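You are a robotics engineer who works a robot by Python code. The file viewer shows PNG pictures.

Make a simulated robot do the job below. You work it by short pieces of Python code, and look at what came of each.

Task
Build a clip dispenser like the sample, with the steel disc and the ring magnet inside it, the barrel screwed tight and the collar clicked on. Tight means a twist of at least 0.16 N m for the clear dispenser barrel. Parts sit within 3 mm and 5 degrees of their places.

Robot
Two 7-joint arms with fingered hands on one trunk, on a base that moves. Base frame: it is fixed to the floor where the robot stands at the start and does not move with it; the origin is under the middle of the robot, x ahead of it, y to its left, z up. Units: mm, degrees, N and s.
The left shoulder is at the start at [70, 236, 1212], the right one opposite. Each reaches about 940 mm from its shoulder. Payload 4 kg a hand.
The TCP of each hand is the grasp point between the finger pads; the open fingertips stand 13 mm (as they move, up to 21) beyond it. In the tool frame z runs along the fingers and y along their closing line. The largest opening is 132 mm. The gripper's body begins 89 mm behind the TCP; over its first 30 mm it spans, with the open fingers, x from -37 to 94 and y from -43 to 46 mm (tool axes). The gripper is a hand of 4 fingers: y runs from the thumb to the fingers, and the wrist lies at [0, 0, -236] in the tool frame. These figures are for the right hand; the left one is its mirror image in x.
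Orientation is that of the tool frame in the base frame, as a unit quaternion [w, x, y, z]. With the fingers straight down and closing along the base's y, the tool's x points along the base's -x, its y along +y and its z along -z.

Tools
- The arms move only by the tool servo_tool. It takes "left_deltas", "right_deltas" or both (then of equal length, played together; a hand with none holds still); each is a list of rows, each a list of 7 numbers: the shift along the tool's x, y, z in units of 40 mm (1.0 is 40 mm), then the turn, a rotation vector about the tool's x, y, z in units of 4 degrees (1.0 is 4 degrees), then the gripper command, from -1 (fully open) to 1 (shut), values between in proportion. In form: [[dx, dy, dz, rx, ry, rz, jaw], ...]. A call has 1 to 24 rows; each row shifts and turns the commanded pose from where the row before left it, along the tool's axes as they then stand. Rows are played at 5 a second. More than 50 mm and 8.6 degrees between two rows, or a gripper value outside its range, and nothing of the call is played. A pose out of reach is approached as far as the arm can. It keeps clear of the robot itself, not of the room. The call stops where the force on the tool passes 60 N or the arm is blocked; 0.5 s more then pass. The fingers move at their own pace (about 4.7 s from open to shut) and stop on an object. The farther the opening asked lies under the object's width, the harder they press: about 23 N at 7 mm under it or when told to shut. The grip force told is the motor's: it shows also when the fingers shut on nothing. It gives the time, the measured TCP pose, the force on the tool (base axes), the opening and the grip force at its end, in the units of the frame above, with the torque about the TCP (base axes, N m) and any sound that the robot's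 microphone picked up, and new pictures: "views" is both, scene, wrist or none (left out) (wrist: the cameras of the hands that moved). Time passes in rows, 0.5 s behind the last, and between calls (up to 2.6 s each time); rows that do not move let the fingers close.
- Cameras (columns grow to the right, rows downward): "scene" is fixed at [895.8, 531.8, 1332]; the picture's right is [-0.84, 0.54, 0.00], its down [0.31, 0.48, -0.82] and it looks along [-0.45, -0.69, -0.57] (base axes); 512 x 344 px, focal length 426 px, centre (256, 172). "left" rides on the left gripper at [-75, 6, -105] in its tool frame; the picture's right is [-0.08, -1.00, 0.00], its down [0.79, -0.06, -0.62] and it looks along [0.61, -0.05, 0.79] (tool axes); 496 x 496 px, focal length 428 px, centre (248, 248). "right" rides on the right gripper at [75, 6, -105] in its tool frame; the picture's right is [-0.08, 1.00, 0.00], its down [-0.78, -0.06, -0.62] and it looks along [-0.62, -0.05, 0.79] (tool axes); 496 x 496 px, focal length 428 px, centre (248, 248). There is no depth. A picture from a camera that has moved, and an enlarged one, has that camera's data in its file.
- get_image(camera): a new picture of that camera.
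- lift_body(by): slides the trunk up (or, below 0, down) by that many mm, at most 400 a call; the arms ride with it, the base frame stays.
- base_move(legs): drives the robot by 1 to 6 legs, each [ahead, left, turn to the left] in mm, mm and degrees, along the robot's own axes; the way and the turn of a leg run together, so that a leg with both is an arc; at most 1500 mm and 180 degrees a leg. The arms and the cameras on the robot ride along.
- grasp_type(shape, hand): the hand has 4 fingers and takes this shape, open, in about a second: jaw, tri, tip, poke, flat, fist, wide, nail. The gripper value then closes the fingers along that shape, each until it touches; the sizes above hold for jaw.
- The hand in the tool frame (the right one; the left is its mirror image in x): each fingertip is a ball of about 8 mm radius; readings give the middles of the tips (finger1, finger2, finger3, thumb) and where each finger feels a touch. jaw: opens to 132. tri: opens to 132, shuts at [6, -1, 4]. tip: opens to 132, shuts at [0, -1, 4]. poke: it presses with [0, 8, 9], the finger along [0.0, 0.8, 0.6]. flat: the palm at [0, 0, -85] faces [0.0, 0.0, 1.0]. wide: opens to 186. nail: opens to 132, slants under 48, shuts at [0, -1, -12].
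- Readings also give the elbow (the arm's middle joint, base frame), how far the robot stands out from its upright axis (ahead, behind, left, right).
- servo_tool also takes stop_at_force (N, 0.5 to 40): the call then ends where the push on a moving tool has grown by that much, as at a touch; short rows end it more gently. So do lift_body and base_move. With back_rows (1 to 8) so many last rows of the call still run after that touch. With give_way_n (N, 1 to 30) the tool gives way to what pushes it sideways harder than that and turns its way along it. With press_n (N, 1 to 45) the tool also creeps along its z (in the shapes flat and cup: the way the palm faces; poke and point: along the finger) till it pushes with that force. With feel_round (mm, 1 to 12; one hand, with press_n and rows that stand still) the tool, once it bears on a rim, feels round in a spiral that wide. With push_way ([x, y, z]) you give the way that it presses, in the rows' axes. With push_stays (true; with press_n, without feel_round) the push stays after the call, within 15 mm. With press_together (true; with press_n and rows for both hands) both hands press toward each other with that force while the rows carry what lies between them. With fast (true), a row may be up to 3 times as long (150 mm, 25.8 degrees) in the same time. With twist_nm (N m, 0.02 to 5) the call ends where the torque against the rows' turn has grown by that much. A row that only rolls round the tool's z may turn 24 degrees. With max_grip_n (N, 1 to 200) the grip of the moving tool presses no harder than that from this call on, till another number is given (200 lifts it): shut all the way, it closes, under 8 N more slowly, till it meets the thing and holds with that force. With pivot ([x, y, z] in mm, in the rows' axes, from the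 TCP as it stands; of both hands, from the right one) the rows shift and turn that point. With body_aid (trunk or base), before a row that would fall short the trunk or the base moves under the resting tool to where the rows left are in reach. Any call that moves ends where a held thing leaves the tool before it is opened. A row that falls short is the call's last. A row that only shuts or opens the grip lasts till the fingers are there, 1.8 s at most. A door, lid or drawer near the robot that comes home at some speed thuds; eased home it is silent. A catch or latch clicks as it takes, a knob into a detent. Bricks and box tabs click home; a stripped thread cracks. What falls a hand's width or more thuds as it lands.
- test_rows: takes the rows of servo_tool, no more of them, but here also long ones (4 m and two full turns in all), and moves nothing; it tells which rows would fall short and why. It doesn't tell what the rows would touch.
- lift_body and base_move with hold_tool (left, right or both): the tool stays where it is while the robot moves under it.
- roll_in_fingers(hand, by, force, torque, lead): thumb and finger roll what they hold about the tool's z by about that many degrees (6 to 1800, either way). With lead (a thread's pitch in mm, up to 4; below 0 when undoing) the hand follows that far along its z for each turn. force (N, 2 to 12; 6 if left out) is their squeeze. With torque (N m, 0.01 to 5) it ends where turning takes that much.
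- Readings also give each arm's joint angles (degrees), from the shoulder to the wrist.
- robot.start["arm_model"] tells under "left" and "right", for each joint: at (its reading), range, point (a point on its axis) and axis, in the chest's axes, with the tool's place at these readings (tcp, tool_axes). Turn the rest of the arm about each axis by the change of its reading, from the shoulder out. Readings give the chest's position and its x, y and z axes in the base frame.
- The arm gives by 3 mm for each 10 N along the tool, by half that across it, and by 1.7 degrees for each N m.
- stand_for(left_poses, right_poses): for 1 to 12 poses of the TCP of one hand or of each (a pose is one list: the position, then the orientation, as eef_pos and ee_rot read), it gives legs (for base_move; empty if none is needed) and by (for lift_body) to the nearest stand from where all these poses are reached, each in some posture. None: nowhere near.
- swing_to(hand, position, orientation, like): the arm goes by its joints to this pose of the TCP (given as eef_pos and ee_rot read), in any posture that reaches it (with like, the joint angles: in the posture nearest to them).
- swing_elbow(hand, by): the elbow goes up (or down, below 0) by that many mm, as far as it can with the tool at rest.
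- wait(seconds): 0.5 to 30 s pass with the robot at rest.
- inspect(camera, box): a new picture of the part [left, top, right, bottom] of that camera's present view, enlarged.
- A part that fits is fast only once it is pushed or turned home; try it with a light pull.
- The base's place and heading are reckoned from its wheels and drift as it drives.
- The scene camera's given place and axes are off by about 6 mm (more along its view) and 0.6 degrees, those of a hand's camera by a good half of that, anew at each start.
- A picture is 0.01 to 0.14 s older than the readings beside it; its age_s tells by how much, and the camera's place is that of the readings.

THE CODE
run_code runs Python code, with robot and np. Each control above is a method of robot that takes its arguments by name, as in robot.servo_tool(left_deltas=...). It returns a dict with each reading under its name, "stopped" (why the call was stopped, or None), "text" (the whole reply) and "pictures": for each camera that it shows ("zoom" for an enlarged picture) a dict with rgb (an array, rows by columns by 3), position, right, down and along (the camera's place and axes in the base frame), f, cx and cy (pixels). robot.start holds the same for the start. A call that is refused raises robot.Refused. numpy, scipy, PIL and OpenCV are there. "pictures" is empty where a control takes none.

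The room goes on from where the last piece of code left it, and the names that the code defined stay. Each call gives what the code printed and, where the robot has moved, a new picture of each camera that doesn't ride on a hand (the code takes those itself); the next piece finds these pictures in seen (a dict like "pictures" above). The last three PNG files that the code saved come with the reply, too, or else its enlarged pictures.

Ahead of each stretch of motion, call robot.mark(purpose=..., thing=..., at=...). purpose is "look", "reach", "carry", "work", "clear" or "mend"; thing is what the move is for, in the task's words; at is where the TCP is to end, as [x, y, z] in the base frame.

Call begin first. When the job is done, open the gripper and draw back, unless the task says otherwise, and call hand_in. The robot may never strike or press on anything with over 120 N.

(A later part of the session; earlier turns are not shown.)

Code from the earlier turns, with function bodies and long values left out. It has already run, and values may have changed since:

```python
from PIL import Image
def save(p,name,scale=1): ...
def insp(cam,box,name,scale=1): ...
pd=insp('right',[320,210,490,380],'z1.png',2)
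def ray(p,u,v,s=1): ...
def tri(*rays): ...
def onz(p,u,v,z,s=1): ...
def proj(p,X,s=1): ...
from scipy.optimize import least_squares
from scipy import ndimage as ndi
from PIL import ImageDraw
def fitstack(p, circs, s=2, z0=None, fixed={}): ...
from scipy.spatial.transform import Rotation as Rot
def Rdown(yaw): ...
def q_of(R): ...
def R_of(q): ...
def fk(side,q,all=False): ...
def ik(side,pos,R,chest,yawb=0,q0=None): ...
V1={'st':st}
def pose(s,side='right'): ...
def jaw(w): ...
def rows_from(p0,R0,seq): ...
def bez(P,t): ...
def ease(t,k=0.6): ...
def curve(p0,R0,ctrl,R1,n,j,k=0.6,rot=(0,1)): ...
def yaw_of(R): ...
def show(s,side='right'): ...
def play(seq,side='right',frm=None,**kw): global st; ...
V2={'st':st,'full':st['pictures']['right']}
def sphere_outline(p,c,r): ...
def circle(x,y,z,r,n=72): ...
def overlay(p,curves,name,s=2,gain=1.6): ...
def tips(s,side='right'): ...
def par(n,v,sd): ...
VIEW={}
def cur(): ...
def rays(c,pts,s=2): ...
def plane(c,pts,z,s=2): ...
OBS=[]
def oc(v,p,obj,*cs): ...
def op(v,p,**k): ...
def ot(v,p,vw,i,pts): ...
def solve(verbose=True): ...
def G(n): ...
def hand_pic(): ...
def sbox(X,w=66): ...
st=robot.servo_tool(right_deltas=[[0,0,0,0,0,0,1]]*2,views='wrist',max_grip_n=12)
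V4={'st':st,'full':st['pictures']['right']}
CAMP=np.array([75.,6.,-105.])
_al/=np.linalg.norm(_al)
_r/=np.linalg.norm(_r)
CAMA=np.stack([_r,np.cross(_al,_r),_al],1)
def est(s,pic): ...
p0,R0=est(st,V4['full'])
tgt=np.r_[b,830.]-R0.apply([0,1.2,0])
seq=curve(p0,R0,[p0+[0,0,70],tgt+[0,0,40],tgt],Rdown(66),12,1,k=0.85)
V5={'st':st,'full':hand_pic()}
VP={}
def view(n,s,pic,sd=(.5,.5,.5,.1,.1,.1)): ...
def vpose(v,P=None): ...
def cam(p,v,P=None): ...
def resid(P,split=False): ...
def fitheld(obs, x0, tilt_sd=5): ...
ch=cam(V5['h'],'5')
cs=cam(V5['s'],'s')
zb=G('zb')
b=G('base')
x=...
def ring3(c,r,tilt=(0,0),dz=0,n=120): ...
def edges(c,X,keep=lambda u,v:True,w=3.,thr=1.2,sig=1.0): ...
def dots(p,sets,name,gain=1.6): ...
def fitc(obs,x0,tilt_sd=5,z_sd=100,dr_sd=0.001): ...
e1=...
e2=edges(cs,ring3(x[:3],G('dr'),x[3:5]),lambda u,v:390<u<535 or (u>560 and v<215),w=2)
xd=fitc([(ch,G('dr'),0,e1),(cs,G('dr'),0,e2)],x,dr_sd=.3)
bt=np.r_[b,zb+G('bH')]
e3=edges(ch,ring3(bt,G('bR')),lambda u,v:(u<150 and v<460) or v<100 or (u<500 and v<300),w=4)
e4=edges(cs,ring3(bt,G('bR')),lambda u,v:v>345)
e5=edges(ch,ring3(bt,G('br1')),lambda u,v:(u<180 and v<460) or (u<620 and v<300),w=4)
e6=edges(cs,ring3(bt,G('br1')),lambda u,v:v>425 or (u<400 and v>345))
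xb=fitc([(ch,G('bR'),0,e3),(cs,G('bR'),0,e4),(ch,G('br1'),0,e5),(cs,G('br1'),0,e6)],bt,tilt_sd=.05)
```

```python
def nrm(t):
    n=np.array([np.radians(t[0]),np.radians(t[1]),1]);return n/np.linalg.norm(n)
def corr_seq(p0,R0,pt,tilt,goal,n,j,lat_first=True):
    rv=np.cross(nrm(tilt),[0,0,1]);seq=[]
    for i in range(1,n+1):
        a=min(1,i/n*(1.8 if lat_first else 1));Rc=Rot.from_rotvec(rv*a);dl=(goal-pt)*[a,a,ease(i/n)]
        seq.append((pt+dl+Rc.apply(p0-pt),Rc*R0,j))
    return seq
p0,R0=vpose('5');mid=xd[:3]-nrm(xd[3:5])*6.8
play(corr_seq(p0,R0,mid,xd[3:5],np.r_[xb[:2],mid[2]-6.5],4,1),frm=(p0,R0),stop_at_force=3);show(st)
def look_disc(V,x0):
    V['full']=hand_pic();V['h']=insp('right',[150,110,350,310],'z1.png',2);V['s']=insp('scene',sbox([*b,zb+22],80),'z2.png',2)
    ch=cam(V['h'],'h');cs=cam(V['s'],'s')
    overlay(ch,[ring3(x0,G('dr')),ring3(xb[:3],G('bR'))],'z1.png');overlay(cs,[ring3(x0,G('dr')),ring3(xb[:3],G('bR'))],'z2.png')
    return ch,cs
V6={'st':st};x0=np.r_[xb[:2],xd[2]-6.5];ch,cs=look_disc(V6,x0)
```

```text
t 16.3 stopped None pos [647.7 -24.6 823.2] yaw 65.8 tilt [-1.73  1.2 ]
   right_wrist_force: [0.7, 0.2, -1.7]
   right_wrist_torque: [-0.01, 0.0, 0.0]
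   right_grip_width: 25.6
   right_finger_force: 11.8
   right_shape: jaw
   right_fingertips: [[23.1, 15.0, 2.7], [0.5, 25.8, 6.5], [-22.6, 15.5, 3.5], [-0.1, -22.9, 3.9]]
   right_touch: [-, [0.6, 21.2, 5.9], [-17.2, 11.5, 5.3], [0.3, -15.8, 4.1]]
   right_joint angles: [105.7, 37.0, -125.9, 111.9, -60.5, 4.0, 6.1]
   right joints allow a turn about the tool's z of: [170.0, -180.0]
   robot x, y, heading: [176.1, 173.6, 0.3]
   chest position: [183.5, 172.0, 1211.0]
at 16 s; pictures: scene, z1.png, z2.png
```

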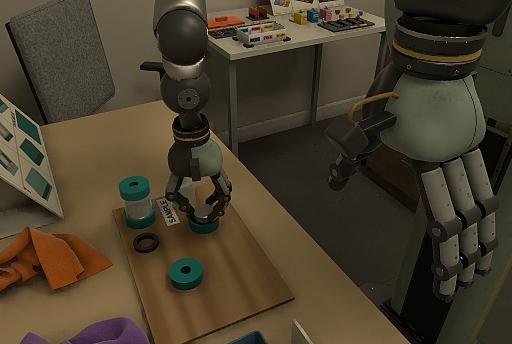

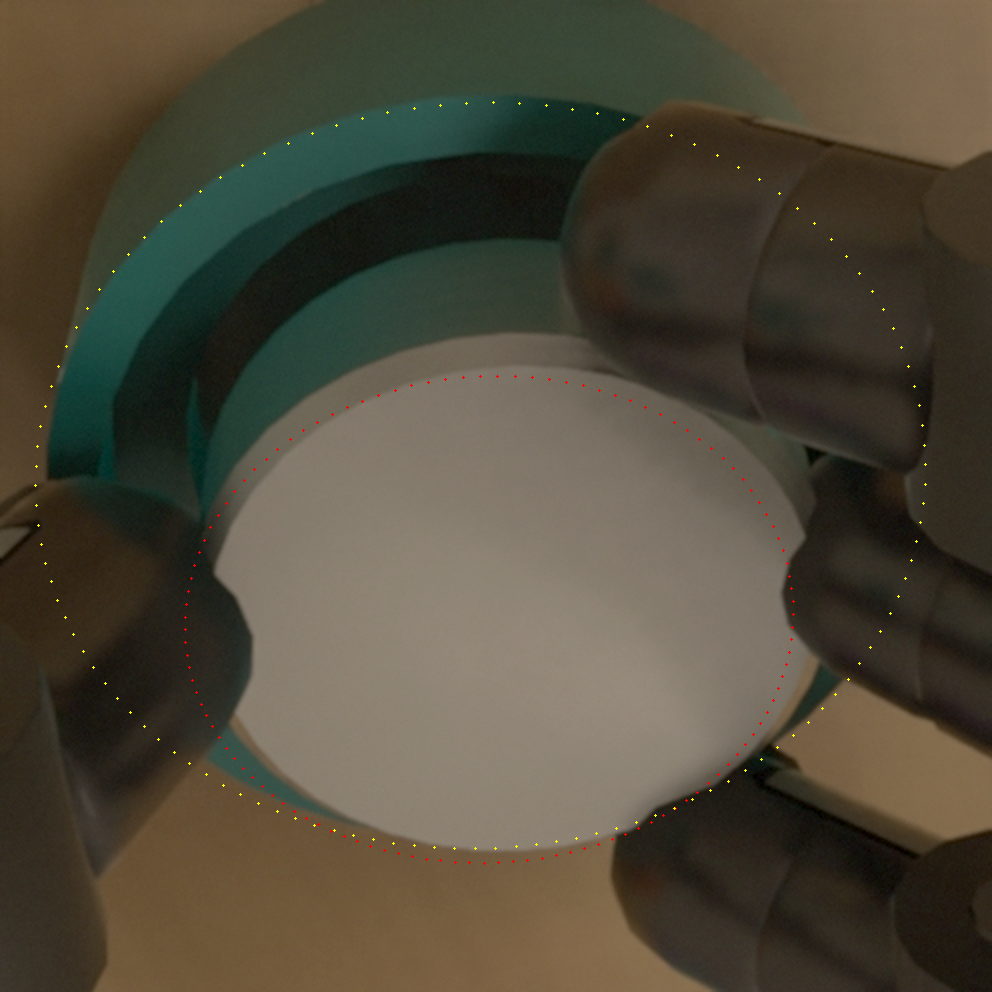

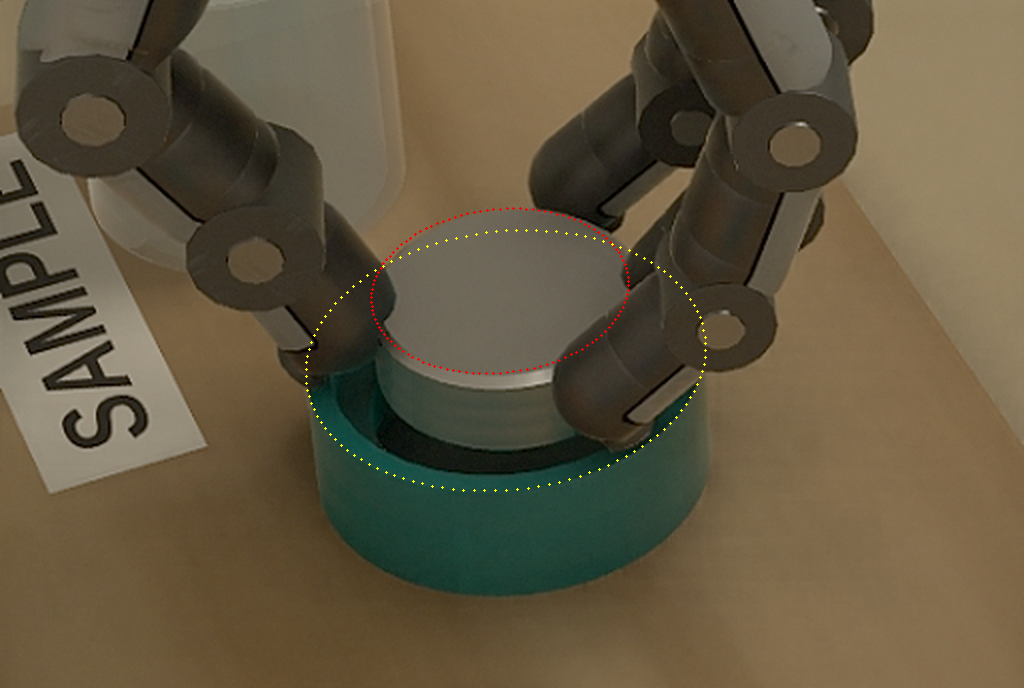

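```python
def relocate(c,obs):
    # shift the hand camera so that known horizontal circles fit: obs=(centre,r,pts)
    def f(t):
        q=dict(c);q['position']=c['position']+t
        return np.r_[np.concatenate([np.linalg.norm(plane(q,p,ce[2])[:,:2]-ce[:2],axis=1)-r for ce,r,p in obs if len(p)])/.15,t/.7]
    o=least_squares(f,np.zeros(3),loss='soft_l1');o=least_squares(f,o.x,loss='cauchy');q=dict(c);q['position']=c['position']+o.x;print('cam shift',o.x,'res %.2f'%np.median(np.abs(o.fun[:-3]*.15)));return q,o.x
def meas_disc(ch,cs):
    e3=edges(ch,ring3(xb[:3],G('bR')),lambda u,v:u<600 and v<450,w=8);e5=edges(ch,ring3(xb[:3],G('br1')),lambda u,v:u<560 and v<380,w=8)
    ch2,t=relocate(ch,[(xb[:3],G('bR'),e3),(xb[:3],G('br1'),e5)])
    x1=fitc([(ch2,G('dr'),0,e1)],x0)
    f1=edges(ch2,ring3(x1[:3],G('dr'),x1[3:5]),lambda u,v:(u>260 and u<590) or (v>440 and v<530) or (u>700 and 680<v<740),w=3.5)
    f2=edges(cs,ring3(x1[:3],G('dr'),x1[3:5]),lambda u,v:405<u<545 or (u>560 and v<250),w=2.5)
    x2=fitc([(ch2,G('dr'),0,f1),(cs,G('dr'),0,f2)],x1)
    print('disc-base',x2[:3]-xb[:3]);dots(ch2,[f1,e3,e5],'z1.png');dots(cs,[f2],'z2.png');return x2,t
x2,t6=meas_disc(ch,cs)
```

```text
cam shift [ 0.55 -0.08  0.58] res 0.03
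fit [646.85 -24.02 821.21  -0.22   0.32  -0.  ] median res 0.01 69
fit [646.99 -24.11 821.34   0.44   0.33   0.  ] median res 0.04 124
disc-base [-0.85  0.44 12.56]
at 16 s; pictures: z1.png, z2.png
```

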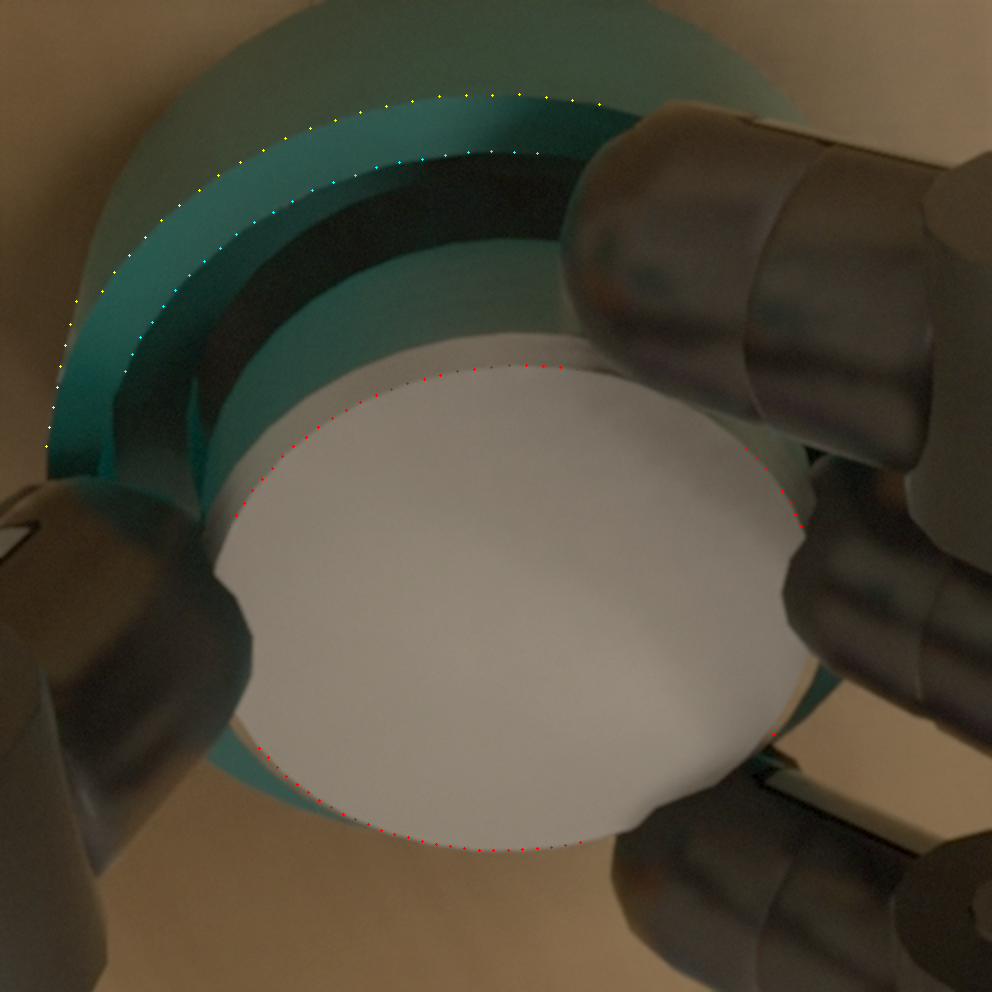

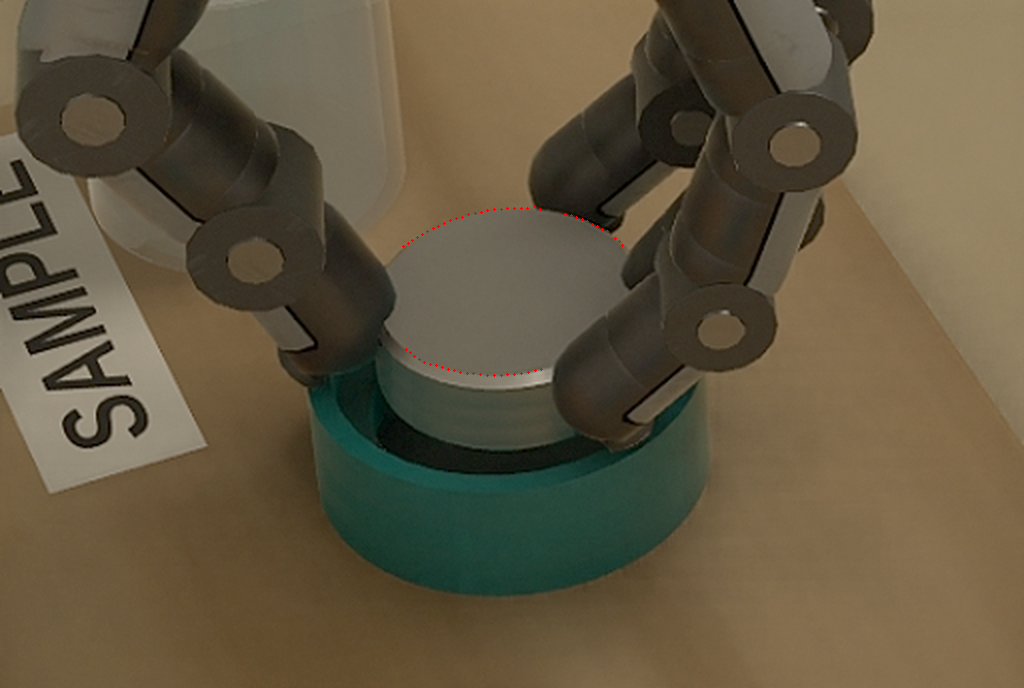

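```python
robot.mark(purpose='clear',thing='steel disc',at=[648,-25,823])
st=robot.servo_tool(right_deltas=[[0,0,0,0,0,0,jaw(48)]]*2);show(st)
V7={'st':st};ch,cs=look_disc(V7,np.r_[xb[:2],zb+G('bh2')+G('dH')])
```

```text
t 18.0 stopped None pos [647.7 -24.7 823.7] yaw 65.8 tilt [-1.57  1.17]
   right_wrist_force: [-0.2, 0.0, -0.7]
   right_mean force: [-0.14, -0.11, -0.31]
   right_wrist_torque: [0.01, 0.03, 0.0]
   right_grip_width: 47.7
   right_finger_force: 0.0
   right_shape: jaw
   right_fingertips: [[22.8, 31.4, 4.6], [-0.4, 32.6, 5.2], [-22.7, 30.8, 5.0], [-0.2, -34.2, 4.0]]
   right_joint angles: [105.8, 37.0, -125.9, 111.9, -60.5, 4.0, 6.1]
   right joints allow a turn about the tool's z of: [170.0, -180.0]
   robot x, y, heading: [176.1, 173.6, 0.3]
   chest position: [183.5, 172.1, 1211.0]
at 18 s; pictures: scene, z1.png, z2.png
```

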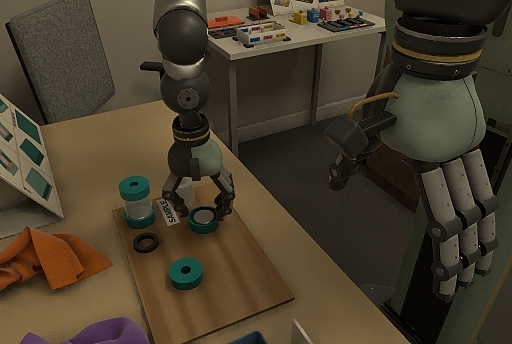

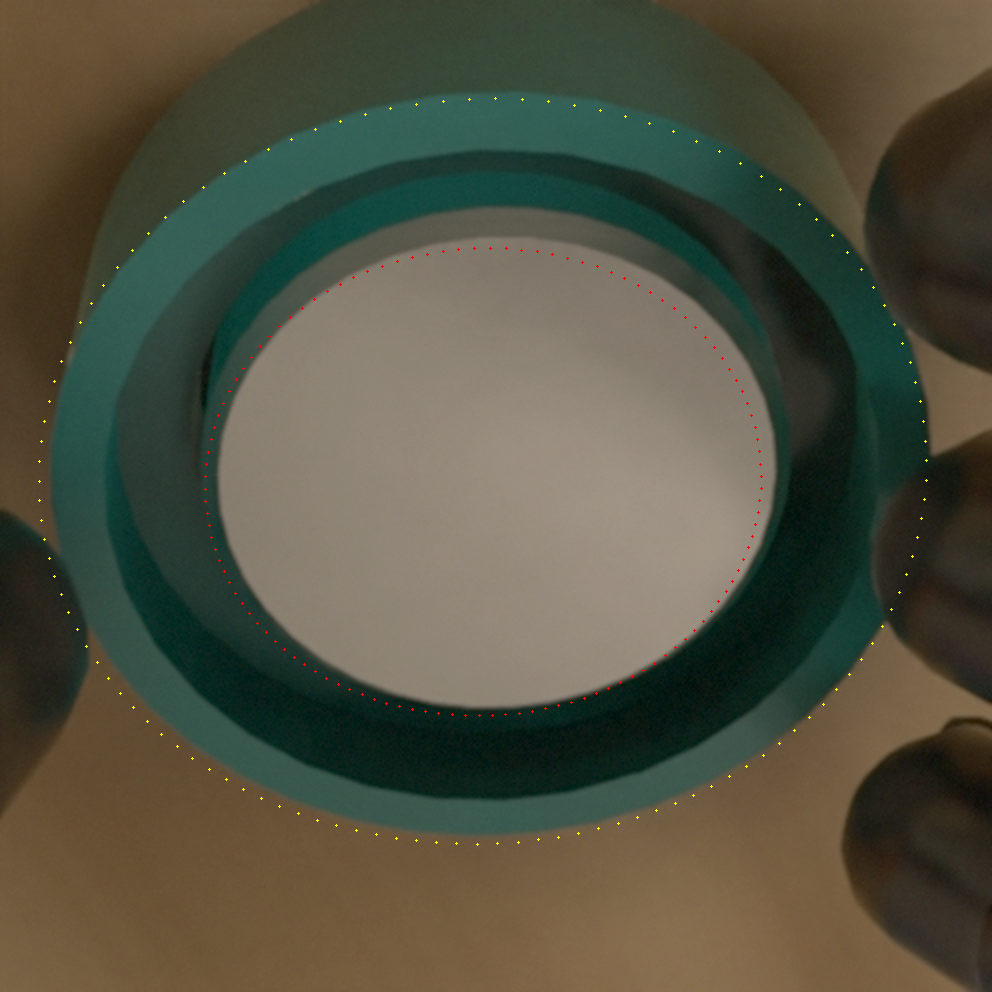

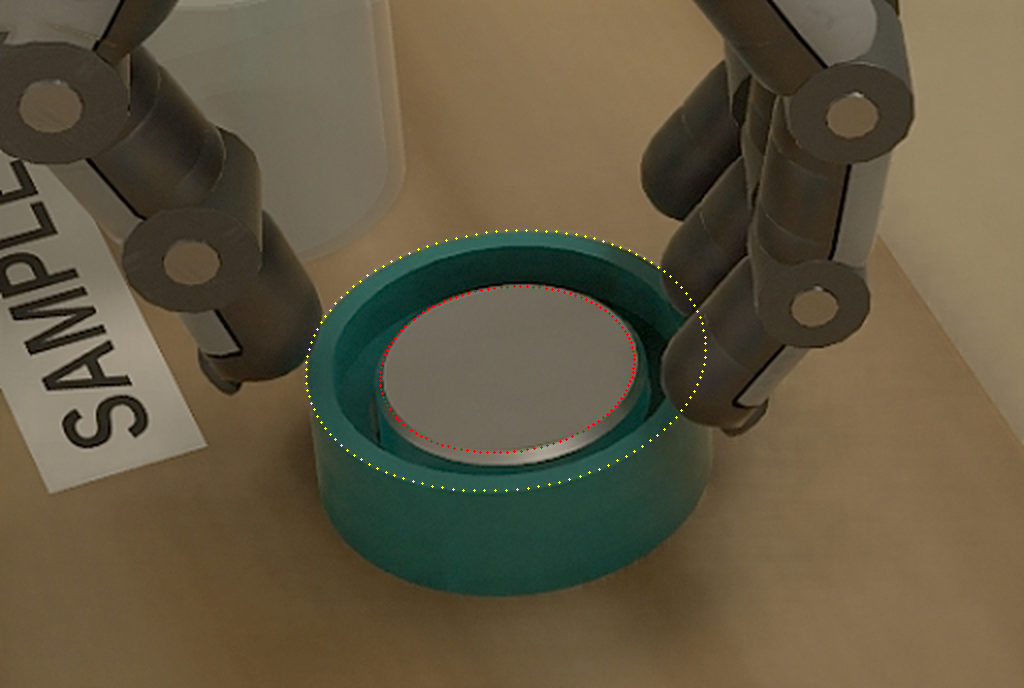

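```python
def hand_spheres(w):
    Sph=[]
    def chain(x,sg):
        J=np.array([[x,sg*(w/2+8),5],[x,sg*(w/2+24),-13],[x,sg*(52+.2*w),-46],[x,sg*30,-85]])
        for k,(a,b_) in enumerate(zip(J,J[1:])):
            for t in np.linspace(0,1,4): Sph.append(np.r_[a*(1-t)+b_*t,(8.5+3*t) if k==0 else 13])
    for x in (23,0,-23): chain(x,1)
    chain(0,-1)
    for x in (-40,-15,15,50,80): Sph.append([x,0,-108,22])
    return np.array(Sph)
def clearance(seq,cyls,w=None):
    out={}
    for n,(c,r,h) in cyls.items():
        m=[]
        for p,R,j in seq:
            H=hand_spheres((1-j)*66 if w is None else w);X=p+R.apply(H[:,:3])
            dr=np.linalg.norm(X[:,:2]-c,axis=1)-r;dz=X[:,2]-(zb+h)
            m.append(np.min(np.where((dr>0)&(dz>0),np.hypot(dr,dz),np.maximum(dr,dz))-H[:,3]))
        out[n]=np.round(m).astype(int).tolist()
    return out
a=G('barrel');p0,R0=est(st,V7['full']);R1=Rdown(195)
tgt=np.r_[a,858.]-R1.apply([0,0.5,0])
seq=curve(p0,R0,[p0+[0,5,95],tgt+[0,5,70],tgt],R1,18,jaw(66),k=.4)
print(clearance(seq,dict(sample=(G('sample'),28,82.5),barrel=(a,25,51.5),neck=(a,14,65),base=(b,29,20))))
rows=rows_from(p0,R0,seq);print(np.abs(np.array(rows)).max(0));print(robot.test_rows(right_deltas=rows)['text'])
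```

```text
{'sample': [23, 29, 36, 42, 49, 54, 60, 64, 65, 65, 63, 61, 56, 51, 46, 42, 38, 34], 'barrel': [43, 48, 46, 40, 35, 33, 34, 38, 44, 49, 50, 47, 41, 34, 27, 21, 15, 11], 'neck': [54, 59, 57, 50, 42, 35, 31, 29, 32, 35, 36, 34, 30, 25, 21, 19, 18, 18], 'base': [10, 16, 24, 32, 41, 51, 60, 68, 75, 80, 81, 78, 72, 65, 57, 50, 43, 38]}
[0.2  0.21 0.24 0.01 0.04 2.06 0.  ]
every row is in reach
right fingertips at the last pose, as now bent (base frame): [[683.0, -131.0, 853.0], [662.0, -139.0, 853.0], [639.0, -143.0, 853.0], [644.0, -74.0, 854.0]]
at 18 s; pictures: scene
```

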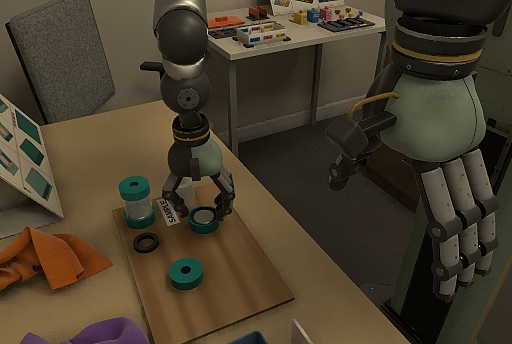

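```python
robot.mark(purpose='reach',thing='clear dispenser barrel',at=[float(tgt[0]),float(tgt[1]),833])
seq=[(p,R,jaw(48) if i<1 else j) for i,(p,R,j) in enumerate(seq)]
play(seq,frm=(p0,R0));show(st)
V8={'st':st,'full':hand_pic()};print(tgt,est(st,V8['full'])[0])
def barrel_curves(xy,z0,tilt=(0,0)):
    c=np.r_[xy,z0];return [ring3(c,G('aR'),tilt),ring3(c,G('aR'),tilt,G('aH')),ring3(c,G('an'),tilt,G('aHn'))]
overlay(cam(V8['full'],'h'),barrel_curves(a,zb),'r.png')
V8['s']=insp('scene',sbox([*a,zb+40],90),'z2.png',2);overlay(cam(V8['s'],'s'),barrel_curves(a,zb),'z2.png')
```

```text
t 22.0 stopped None pos [ 652.4 -105.3  858.2] yaw -164.9 tilt [-0.37  0.18]
   right_wrist_force: [-0.9, 0.6, -0.1]
   right_wrist_torque: [-0.01, -0.02, -0.03]
   right_grip_width: 65.1
   right_finger_force: 0.1
   right_shape: jaw
   right_fingertips: [[22.7, 39.9, 4.9], [0.4, 40.4, 5.7], [-22.8, 41.2, 5.2], [0.4, -42.6, 4.0]]
   right_joint angles: [111.5, 49.4, -126.2, 114.0, -66.5, 5.0, -133.6]
   right joints allow a turn about the tool's z of: [310.0, -40.0]
   robot x, y, heading: [176.1, 173.6, 0.3]
   chest position: [183.8, 171.1, 1211.0]
[ 652.52 -106.81  858.  ] [ 652.43 -105.99  857.94]
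at 22 s; pictures: scene, r.png, z2.png
```

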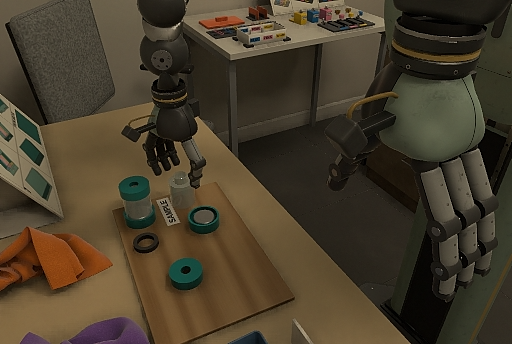

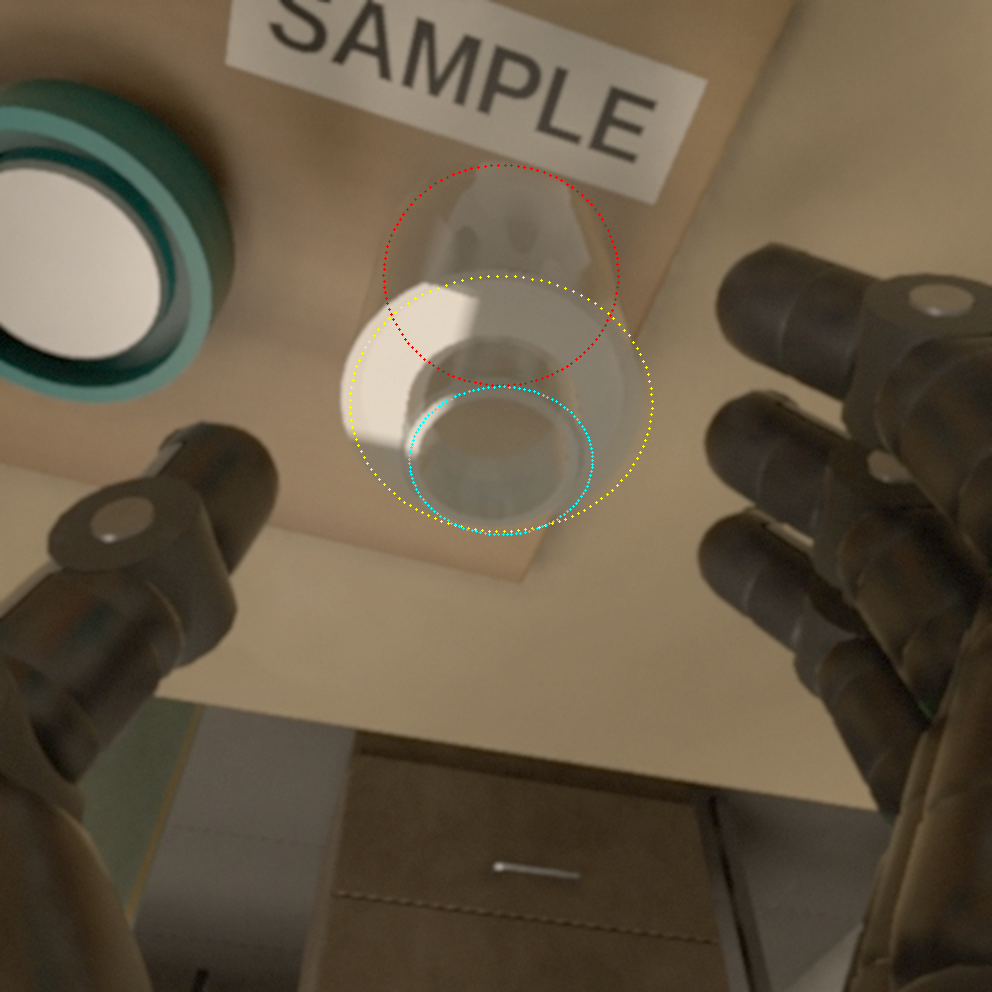

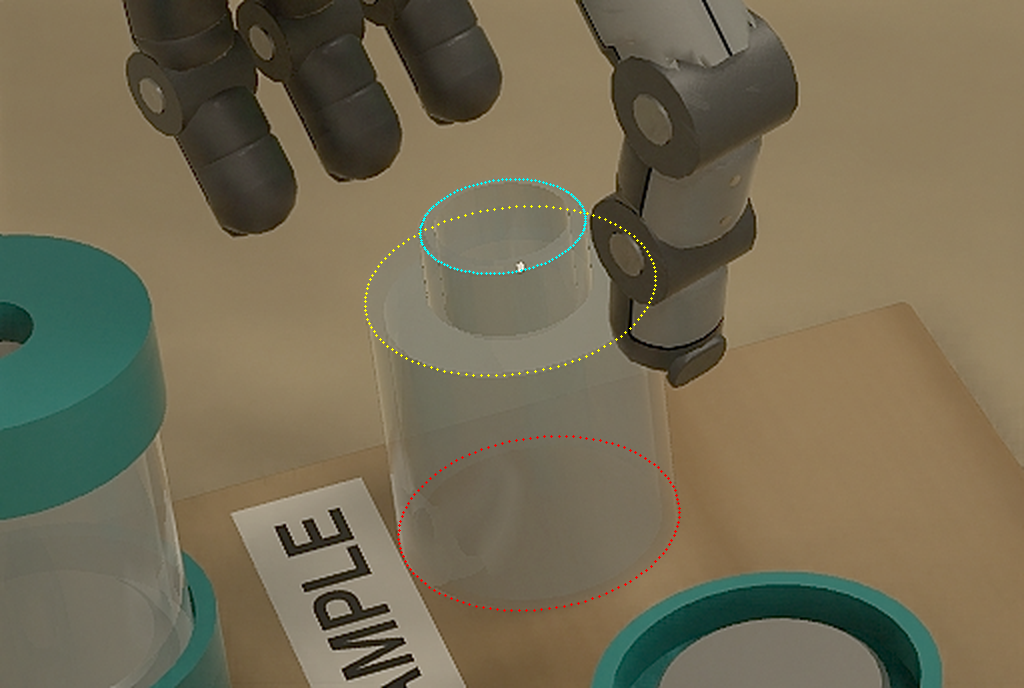

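```python
view('8',V8['st'],V8['full'])
op('8',V8['full'],L3=(226,65),L1=(655,204),L2=(707,80))
oc('8',V8['full'],'barrel',('aR','aH',[(341,400),(495,270),(645,400),(400,297)]))
oc('8',V8['full'],'base',('bR','bH',[(213,295),(95,403),(120,140)]))
solve()
zb=G('zb');a=G('barrel');b=G('base');p0,R0=vpose('8');print(p0,R0.inv().apply(np.r_[a,zb+45]-p0))
c=cam(V8['full'],'8')
overlay(c,barrel_curves(a,zb)+[sphere_outline(c,p0+R0.apply(t),8.2) for t in st['right_fingertips']],'r.png')
```

```text
hand [ 0.62 -3.23  1.17 -0.08  0.13  0.08] +- [0.4  0.6  0.75 0.08 0.11 0.12]; scene [ 5.31  4.58 -1.37 -0.14 -0.02 -0.09] +- [1.53 1.14 1.59 0.06 0.12 0.09]; zb [788.81] +- [0.94]; base [647.94 -23.87] +- [0.31 0.31]; barrel [ 652.79 -106.52] +- [0.37 0.37]; sample [ 744.3  -101.08] +- [0.39 0.39]; ring [760.28 -29.64] +- [0.37 0.39]; collar [732.07  78.01] +- [0.41 0.4 ]; disc0 [712.32 156.55] +- [0.53 0.51]; disc [660.   127.72] +- [0.47 0.45]; L1 [ 674.8  -135.57] +- [0.42 0.42]; L2 [ 698.46 -138.34] +- [0.42 0.42]; L3 [684.89 -51.02] +- [0.34 0.34]; L4 [708.83 -53.94] +- [0.36 0.36]; bR [28.96] +- [0.07]; bH [19.85] +- [0.09]; br1 [25.42] +- [0.07]; bh1 [11.89] +- [0.13]; br2 [20.29] +- [0.07]; bh2 [3.91] +- [0.16]; aR [24.9] +- [0.1]; aH [51.56] +- [0.19]; an [14.06] +- [0.09]; aHn [64.85] +- [0.17]; cR [26.95] +- [0.06]; cH [17.11] +- [0.13]; cr [8.42] +- [0.04]; sH [82.26] +- [0.19]; sh [64.75] +- [0.2]; rR [21.97] +- [0.07]; rr [14.87] +- [0.06]; rH [8.73] +- [0.1]; dr [18.46] +- [0.07]; dR [19.79] +- [0.11]; dH [13.69] +- [0.25]; dh [12.4] +- [0.38]; tipr [8.27] +- [0.2]; v0 [-2.39 -1.15  0.11 -0.02 -0.07  0.17] +- [0.97 1.21 0.49 0.09 0.09 0.15]; v1 [-0.1   0.36 -0.31  0.02  0.13 -0.  ] +- [0.41 0.44 0.39 0.08 0.09 0.07]; v2 [-0.05 -0.12 -0.9   0.05  0.06  0.04] +- [0.43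 0.42 0.44 0.1  0.1  0.1 ]; v5 [ 0.27  0.02  0.58  0.01 -0.03 -0.07] +- [0.35 0.33 0.43 0.09 0.1  0.08]; tn2 [-0.11  0.64 -0.22] +- [0.39 0.36 0.69]; v8 [-0.05 -0.27  0.45 -0.05  0.02  0.02] +- [0.46 0.48 0.41 0.1  0.09 0.09]; 
rms 0.9027936492229147
[ 652.38 -106.26  858.38] [ 0.45  0.44 24.57]
at 22 s; pictures: r.png
```

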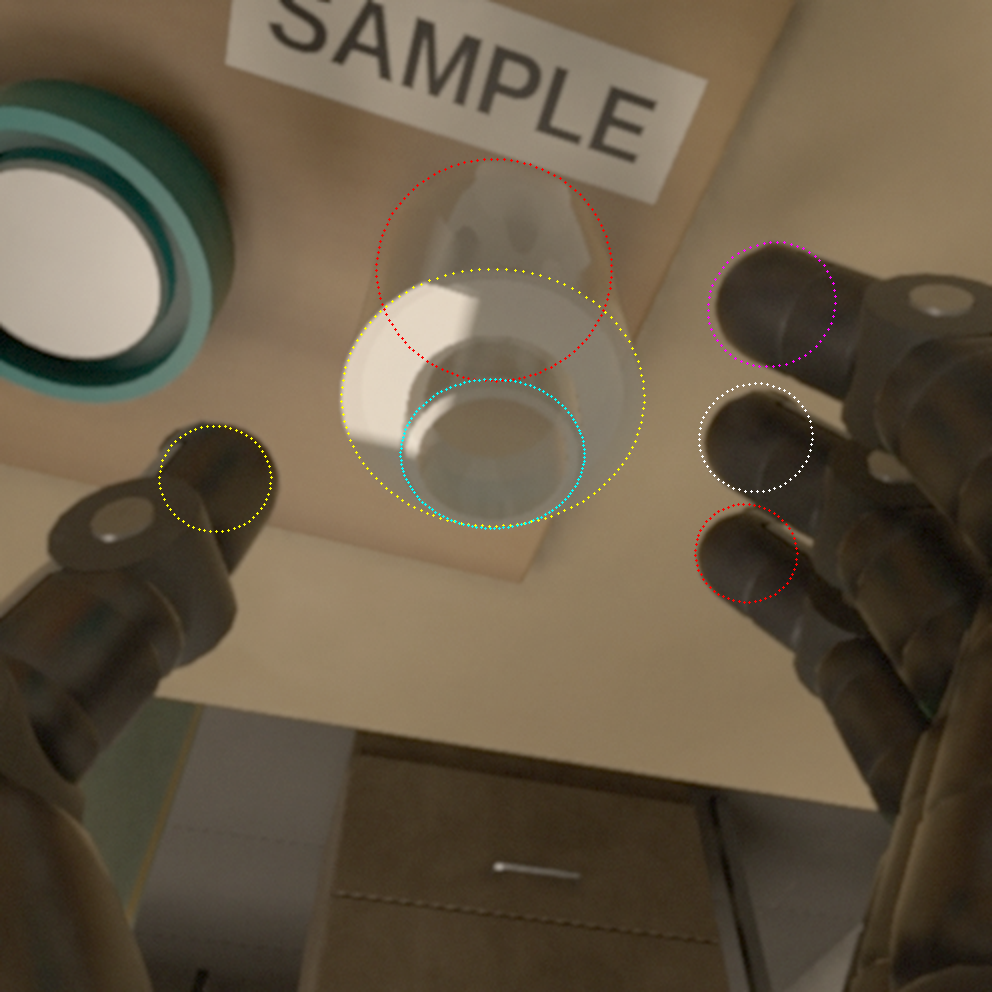

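```python
R1=Rdown(195);tgt=np.r_[a,834.5]-R1.apply([0,1.5,0])
seq=curve(p0,R0,[[tgt[0],tgt[1],850],tgt],R1,5,[jaw(w) for w in (66,66,61,61,56)])+[(tgt,R1,1)]*4
play(seq,frm=(p0,R0),max_grip_n=20);show(st)
V9={'st':st,'full':hand_pic()};print(tgt,est(st,V9['full'])[0])
overlay(cam(V9['full'],'h'),barrel_curves(a,zb),'r.png')
V9['s']=insp('scene',sbox([*a,zb+40],90),'z2.png',2);overlay(cam(V9['s'],'s'),barrel_curves(a,zb),'z2.png')
```

```text
t 25.8 stopped None pos [ 652.8 -105.1  834.4] yaw -165.1 tilt [ 0.01 -0.11]
   right_wrist_force: [0.2, -0.5, -0.7]
   right_mean force: [-0.22, 0.09, -0.04]
   right_wrist_torque: [0.01, -0.01, 0.03]
   right_grip_width: 38.0
   right_finger_force: 14.3
   right_shape: jaw
   right_fingertips: [[22.9, 17.4, 5.5], [0.0, 30.7, 5.2], [-23.9, 21.1, 4.7], [0.1, -30.9, 2.8]]
   right_touch: [[18.8, 13.9, 5.4], [1.3, 25.6, 4.8], [-19.0, 15.2, 4.4], [-1.4, -23.8, 2.5]]
   right_joint angles: [108.3, 48.6, -126.9, 112.7, -64.3, 2.3, -133.9]
   right joints allow a turn about the tool's z of: [310.0, -40.0]
   robot x, y, heading: [176.1, 173.6, 0.3]
   chest position: [183.6, 171.1, 1211.0]
[ 652.4  -105.07  834.5 ] [ 652.91 -106.02  834.8 ]
at 26 s; pictures: scene, r.png, z2.png
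```

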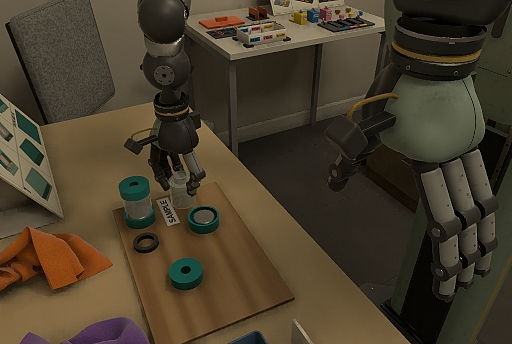

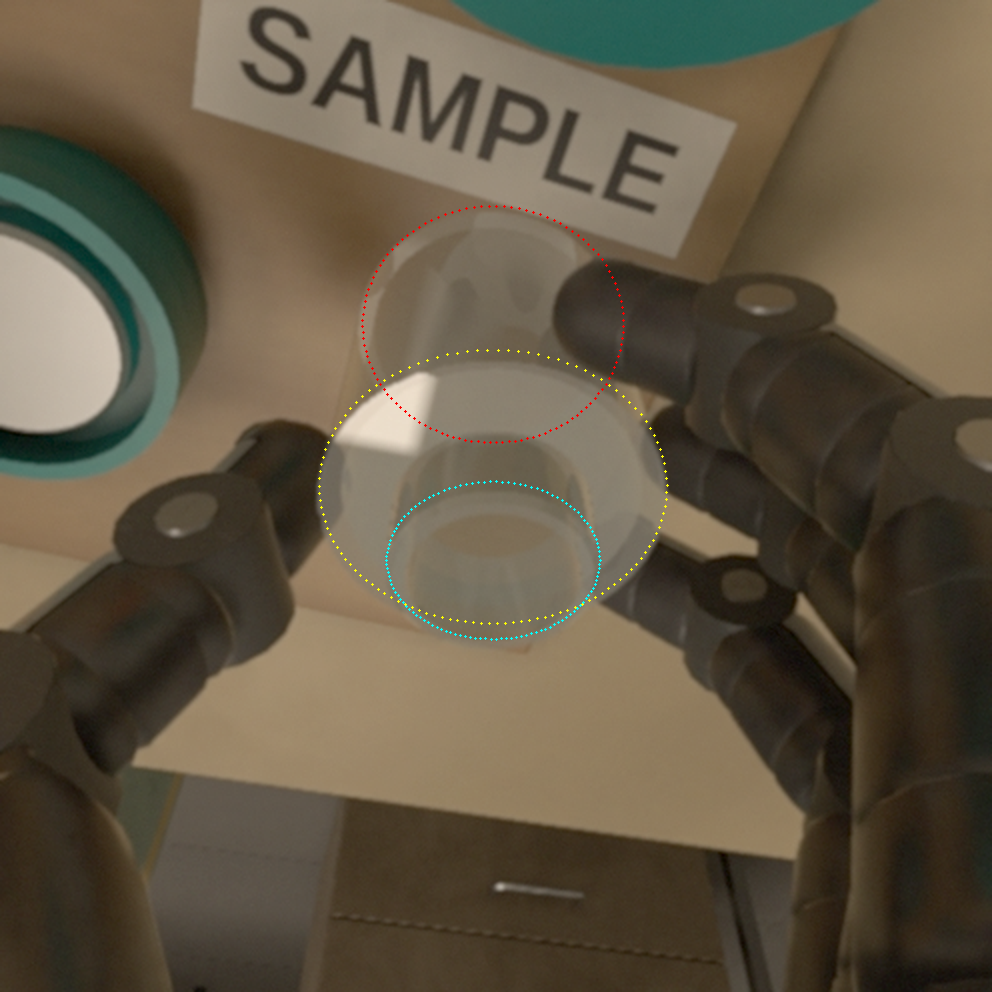

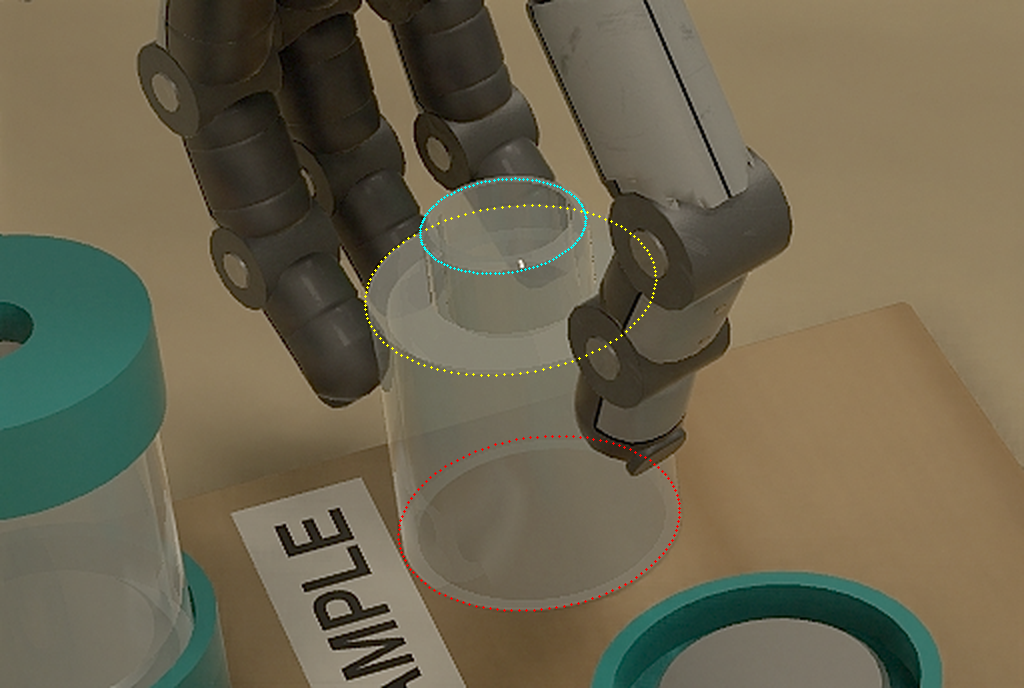

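```python
p0,R0=est(st,V9['full']);R1=Rdown(234);tgt=np.r_[b,858.5]-R1.apply([-1,0.7,0])
seq=curve(p0,R0,[p0+[0,0,58],tgt+[0,0,28],tgt],R1,10,1,k=.8,rot=(.2,1))
print(clearance(seq,dict(sample=(G('sample'),28,82.5)),w=46));print(np.array([s[0]-[*b,45.8+808.7] for s in seq]))
robot.mark(purpose='carry',thing='clear dispenser barrel',at=[float(tgt[0]),float(tgt[1]),851])
play(seq,frm=(p0,R0));show(st)
V10={'st':st,'full':hand_pic()};print(tgt,est(st,V10['full'])[0])
V10['h']=insp('right',[130,70,380,320],'z1.png',2);overlay(V10['h'],[],'z1.png')
V10['s']=insp('scene',sbox([*b,zb+45],110),'z2.png',2);overlay(V10['s'],[],'z2.png')
V10['s2']=insp('scene',sbox([*b,zb+20],66),'z3.png',2);overlay(V10['s2'],[],'z3.png')
```

```text
{'sample': [31, 30, 24, 18, 17, 19, 25, 33, 34, 33]}
[[  4.95 -81.92 -14.67]
 [  4.85 -80.15  -5.26]
 [  4.51 -74.48   6.39]
 [  3.85 -63.39  16.77]
 [  2.96 -48.31  23.05]
 [  1.99 -32.04  24.71]
 [  1.1  -17.01  22.26]
 [  0.42  -5.48  16.43]
 [  0.08   0.31   8.92]
 [  0.02   1.22   4.  ]]
t 28.3 stopped None pos [647.8 -22.8 859.8] yaw -126.3 tilt [-0.    0.26]
   right_wrist_force: [0.2, -0.3, -0.3]
   right_wrist_torque: [0.0, 0.01, -0.01]
   right_grip_width: 38.0
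   right_finger_force: 14.6
   right_shape: jaw
   right_fingertips: [[22.9, 17.4, 5.5], [0.0, 30.7, 5.2], [-23.9, 21.1, 4.7], [0.1, -30.9, 2.8]]
   right_touch: [[17.2, 12.9, 4.7], [0.9, 24.9, 5.4], [-19.6, 16.3, 5.0], [-0.6, -23.7, 2.8]]
   right_joint angles: [110.0, 37.4, -124.2, 115.5, -63.6, 5.0, -159.0]
   right joints allow a turn about the tool's z of: [330.0, -20.0]
   robot x, y, heading: [176.1, 173.6, 0.3]
   chest position: [182.1, 170.9, 1213.6]
[647.96 -22.65 858.5 ] [647.71 -22.81 859.07]
at 28 s; pictures: scene, z1.png, z2.png, z3.png
```

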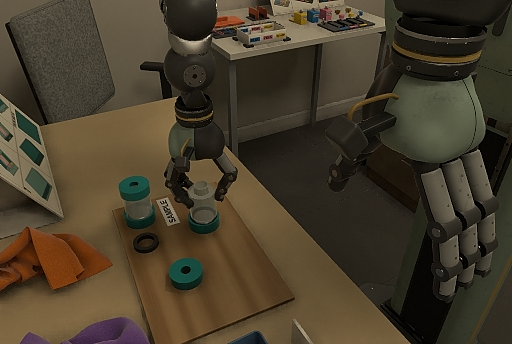

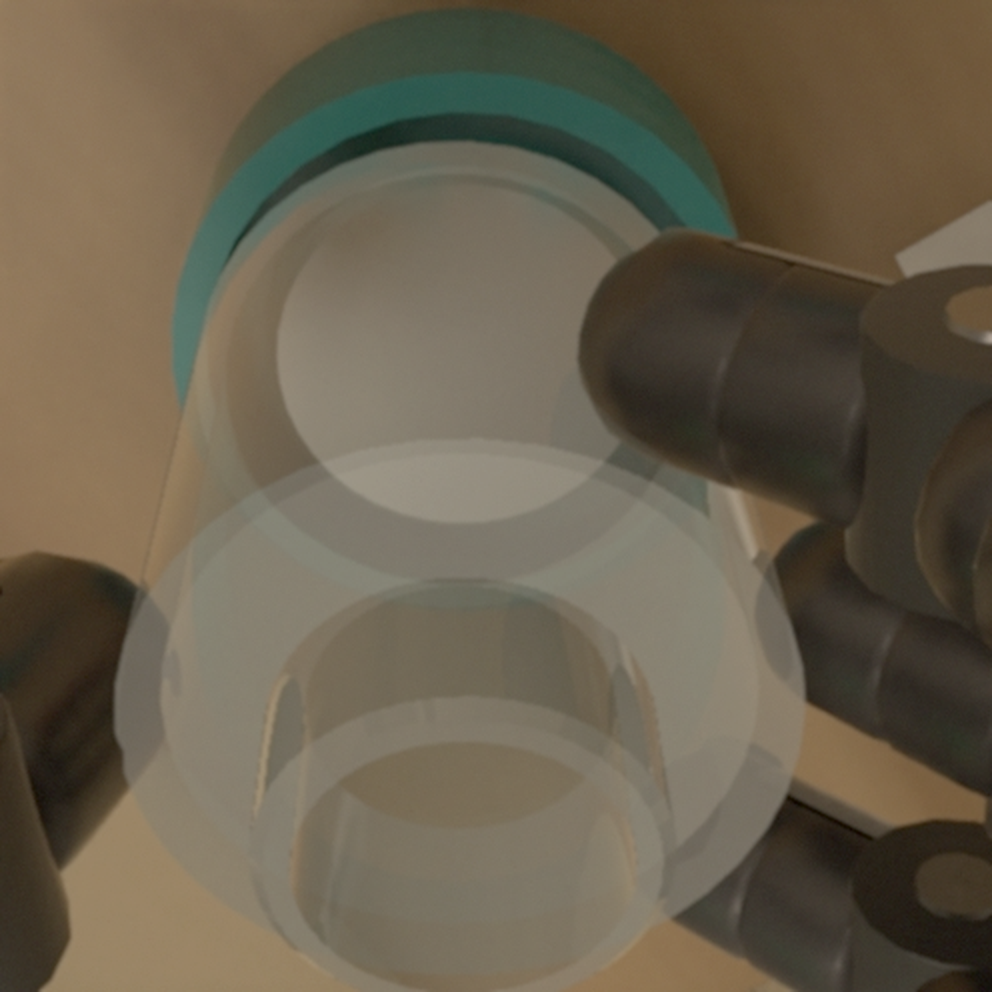

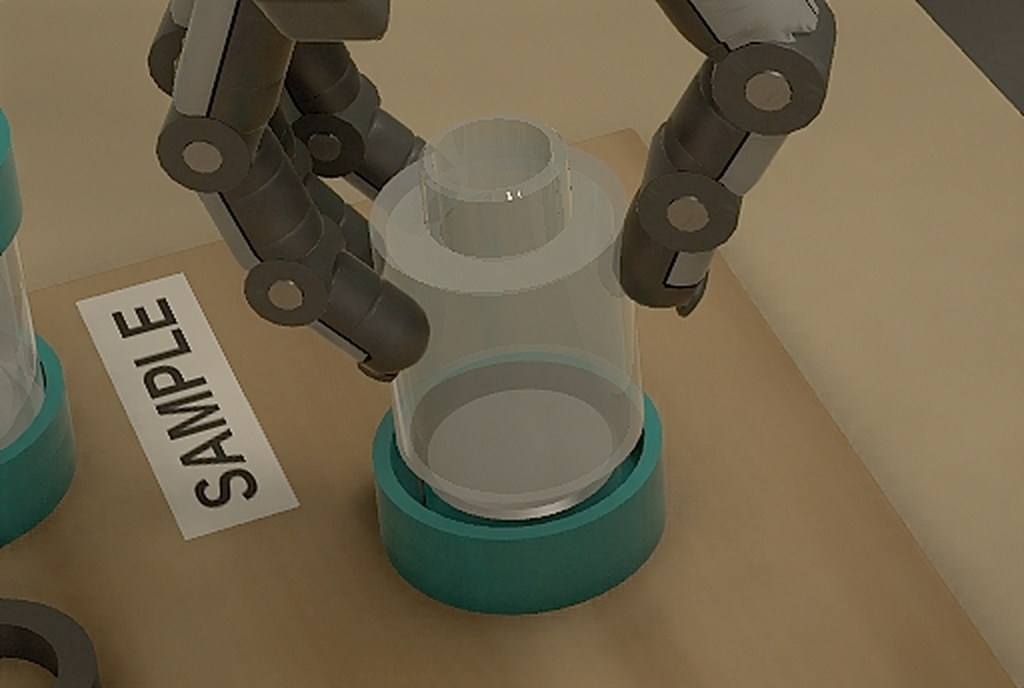

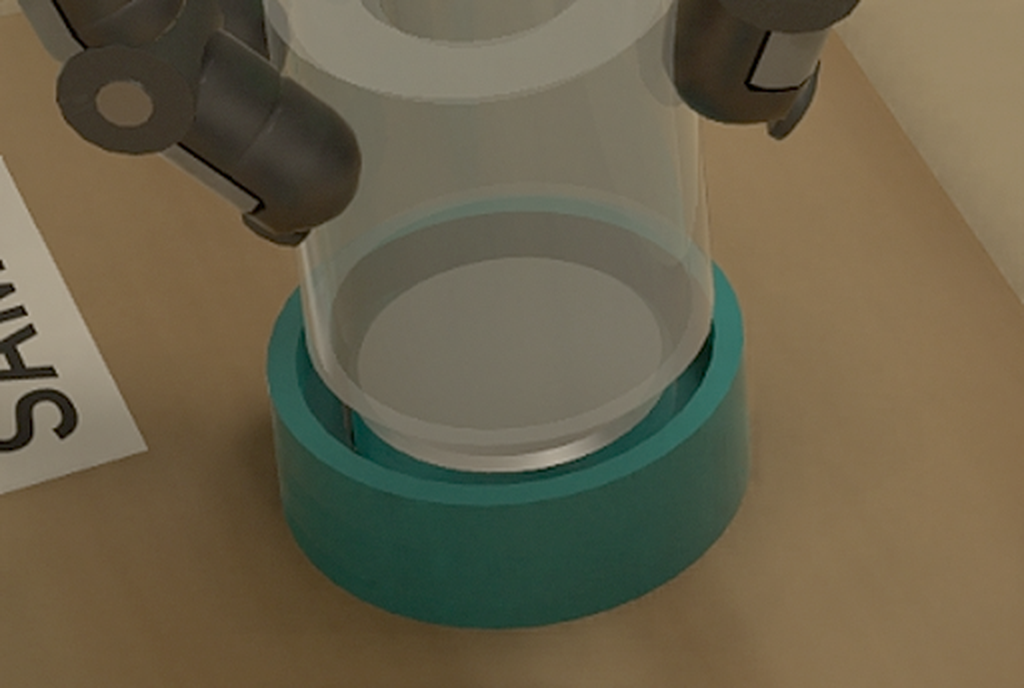

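```python
ch=cam(V10['h'],'h');cs=cam(V10['s'],'s');cs2=cam(V10['s2'],'s');bt=np.r_[b,zb+G('bH')]
e4=edges(cs2,ring3(bt,G('bR')),lambda u,v:v>360 or u<295 or u>720,w=3);e6=edges(cs2,ring3(bt,G('br1')),lambda u,v:v>380,w=3)
xb=fitc([(cs2,G('bR'),0,e4),(cs2,G('br1'),0,e6)],bt,tilt_sd=.01,z_sd=.001)
e3=edges(ch,ring3(xb[:3],G('bR')),lambda u,v:v<200 or (u<300 and v<380),w=7);e5=edges(ch,ring3(xb[:3],G('br1')),lambda u,v:v<200,w=5)
ch,t10=relocate(ch,[(xb[:3],G('bR'),e3),(xb[:3],G('br1'),e5)])
aR,aH,an,aHn=G('aR'),G('aH'),G('an'),G('aHn')
x=fitc([(ch,aR,0,[(465,141),(300,190),(640,212)]),(ch,aR,aH,[(465,438),(114,700),(806,700)]),(cs2,aR,0,[(495,445),(360,404),(660,392)]),(cs2,aR,aH,[(455,99)]),(cs,an,aHn,[(495,117),(421,162),(568,155)])],np.r_[b,813])
g1=edges(ch,ring3(x[:3],aR,x[3:5]),lambda u,v:v<225,w=4);g2=edges(ch,ring3(x[:3],aR,x[3:5],aH),lambda u,v:v<880,w=4,thr=.8)
g3=edges(cs2,ring3(x[:3],aR,x[3:5]),lambda u,v:v>355,w=3);g4=edges(cs,ring3(x[:3],aR,x[3:5],aH),lambda u,v:v>165,w=2);g5=edges(cs,ring3(x[:3],an,x[3:5],aHn),lambda u,v:v<140,w=2)
xa=fitc([(ch,aR,0,g1),(ch,aR,aH,g2),(cs2,aR,0,g3),(cs,aR,aH,g4),(cs,an,aHn,g5)],x,dr_sd=.1)
fitc([(ch,aR,0,g1),(ch,aR,aH,g2)],x,dr_sd=.001)
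p0,R0=est(st,V10['full']);p0=p0+t10
print('barrel-base',xa[:3]-xb[:3],'bottom in tool',R0.inv().apply(xa[:3]-p0),'axis in tool',np.degrees(R0.inv().apply(nrm(xa[3:5]))))
dots(ch,[e3,e5,g1,g2],'z1.png');dots(cs,[g4,g5],'z2.png');dots(cs2,[e4,e6,g3],'z3.png')
```

```text
fit [647.97 -23.69 808.66   0.    -0.    -0.  ] median res 0.04 130
cam shift [ 0.19 -0.09  0.43] res 0.03
fit [647.3  -23.13 814.27  -0.05  -0.96  -0.  ] median res 0.08 17
fit [647.2  -23.01 814.34   0.2   -1.14   0.02] median res 0.06 267
fit [647.28 -22.93 814.56   0.18  -1.15  -0.  ] median res 0.03 116
barrel-base [-0.78  0.68  5.68] bottom in tool [-0.67 -0.45 45.15] axis in tool [ -0.6    0.78 -57.29]
at 28 s; pictures: z1.png, z2.png, z3.png
```

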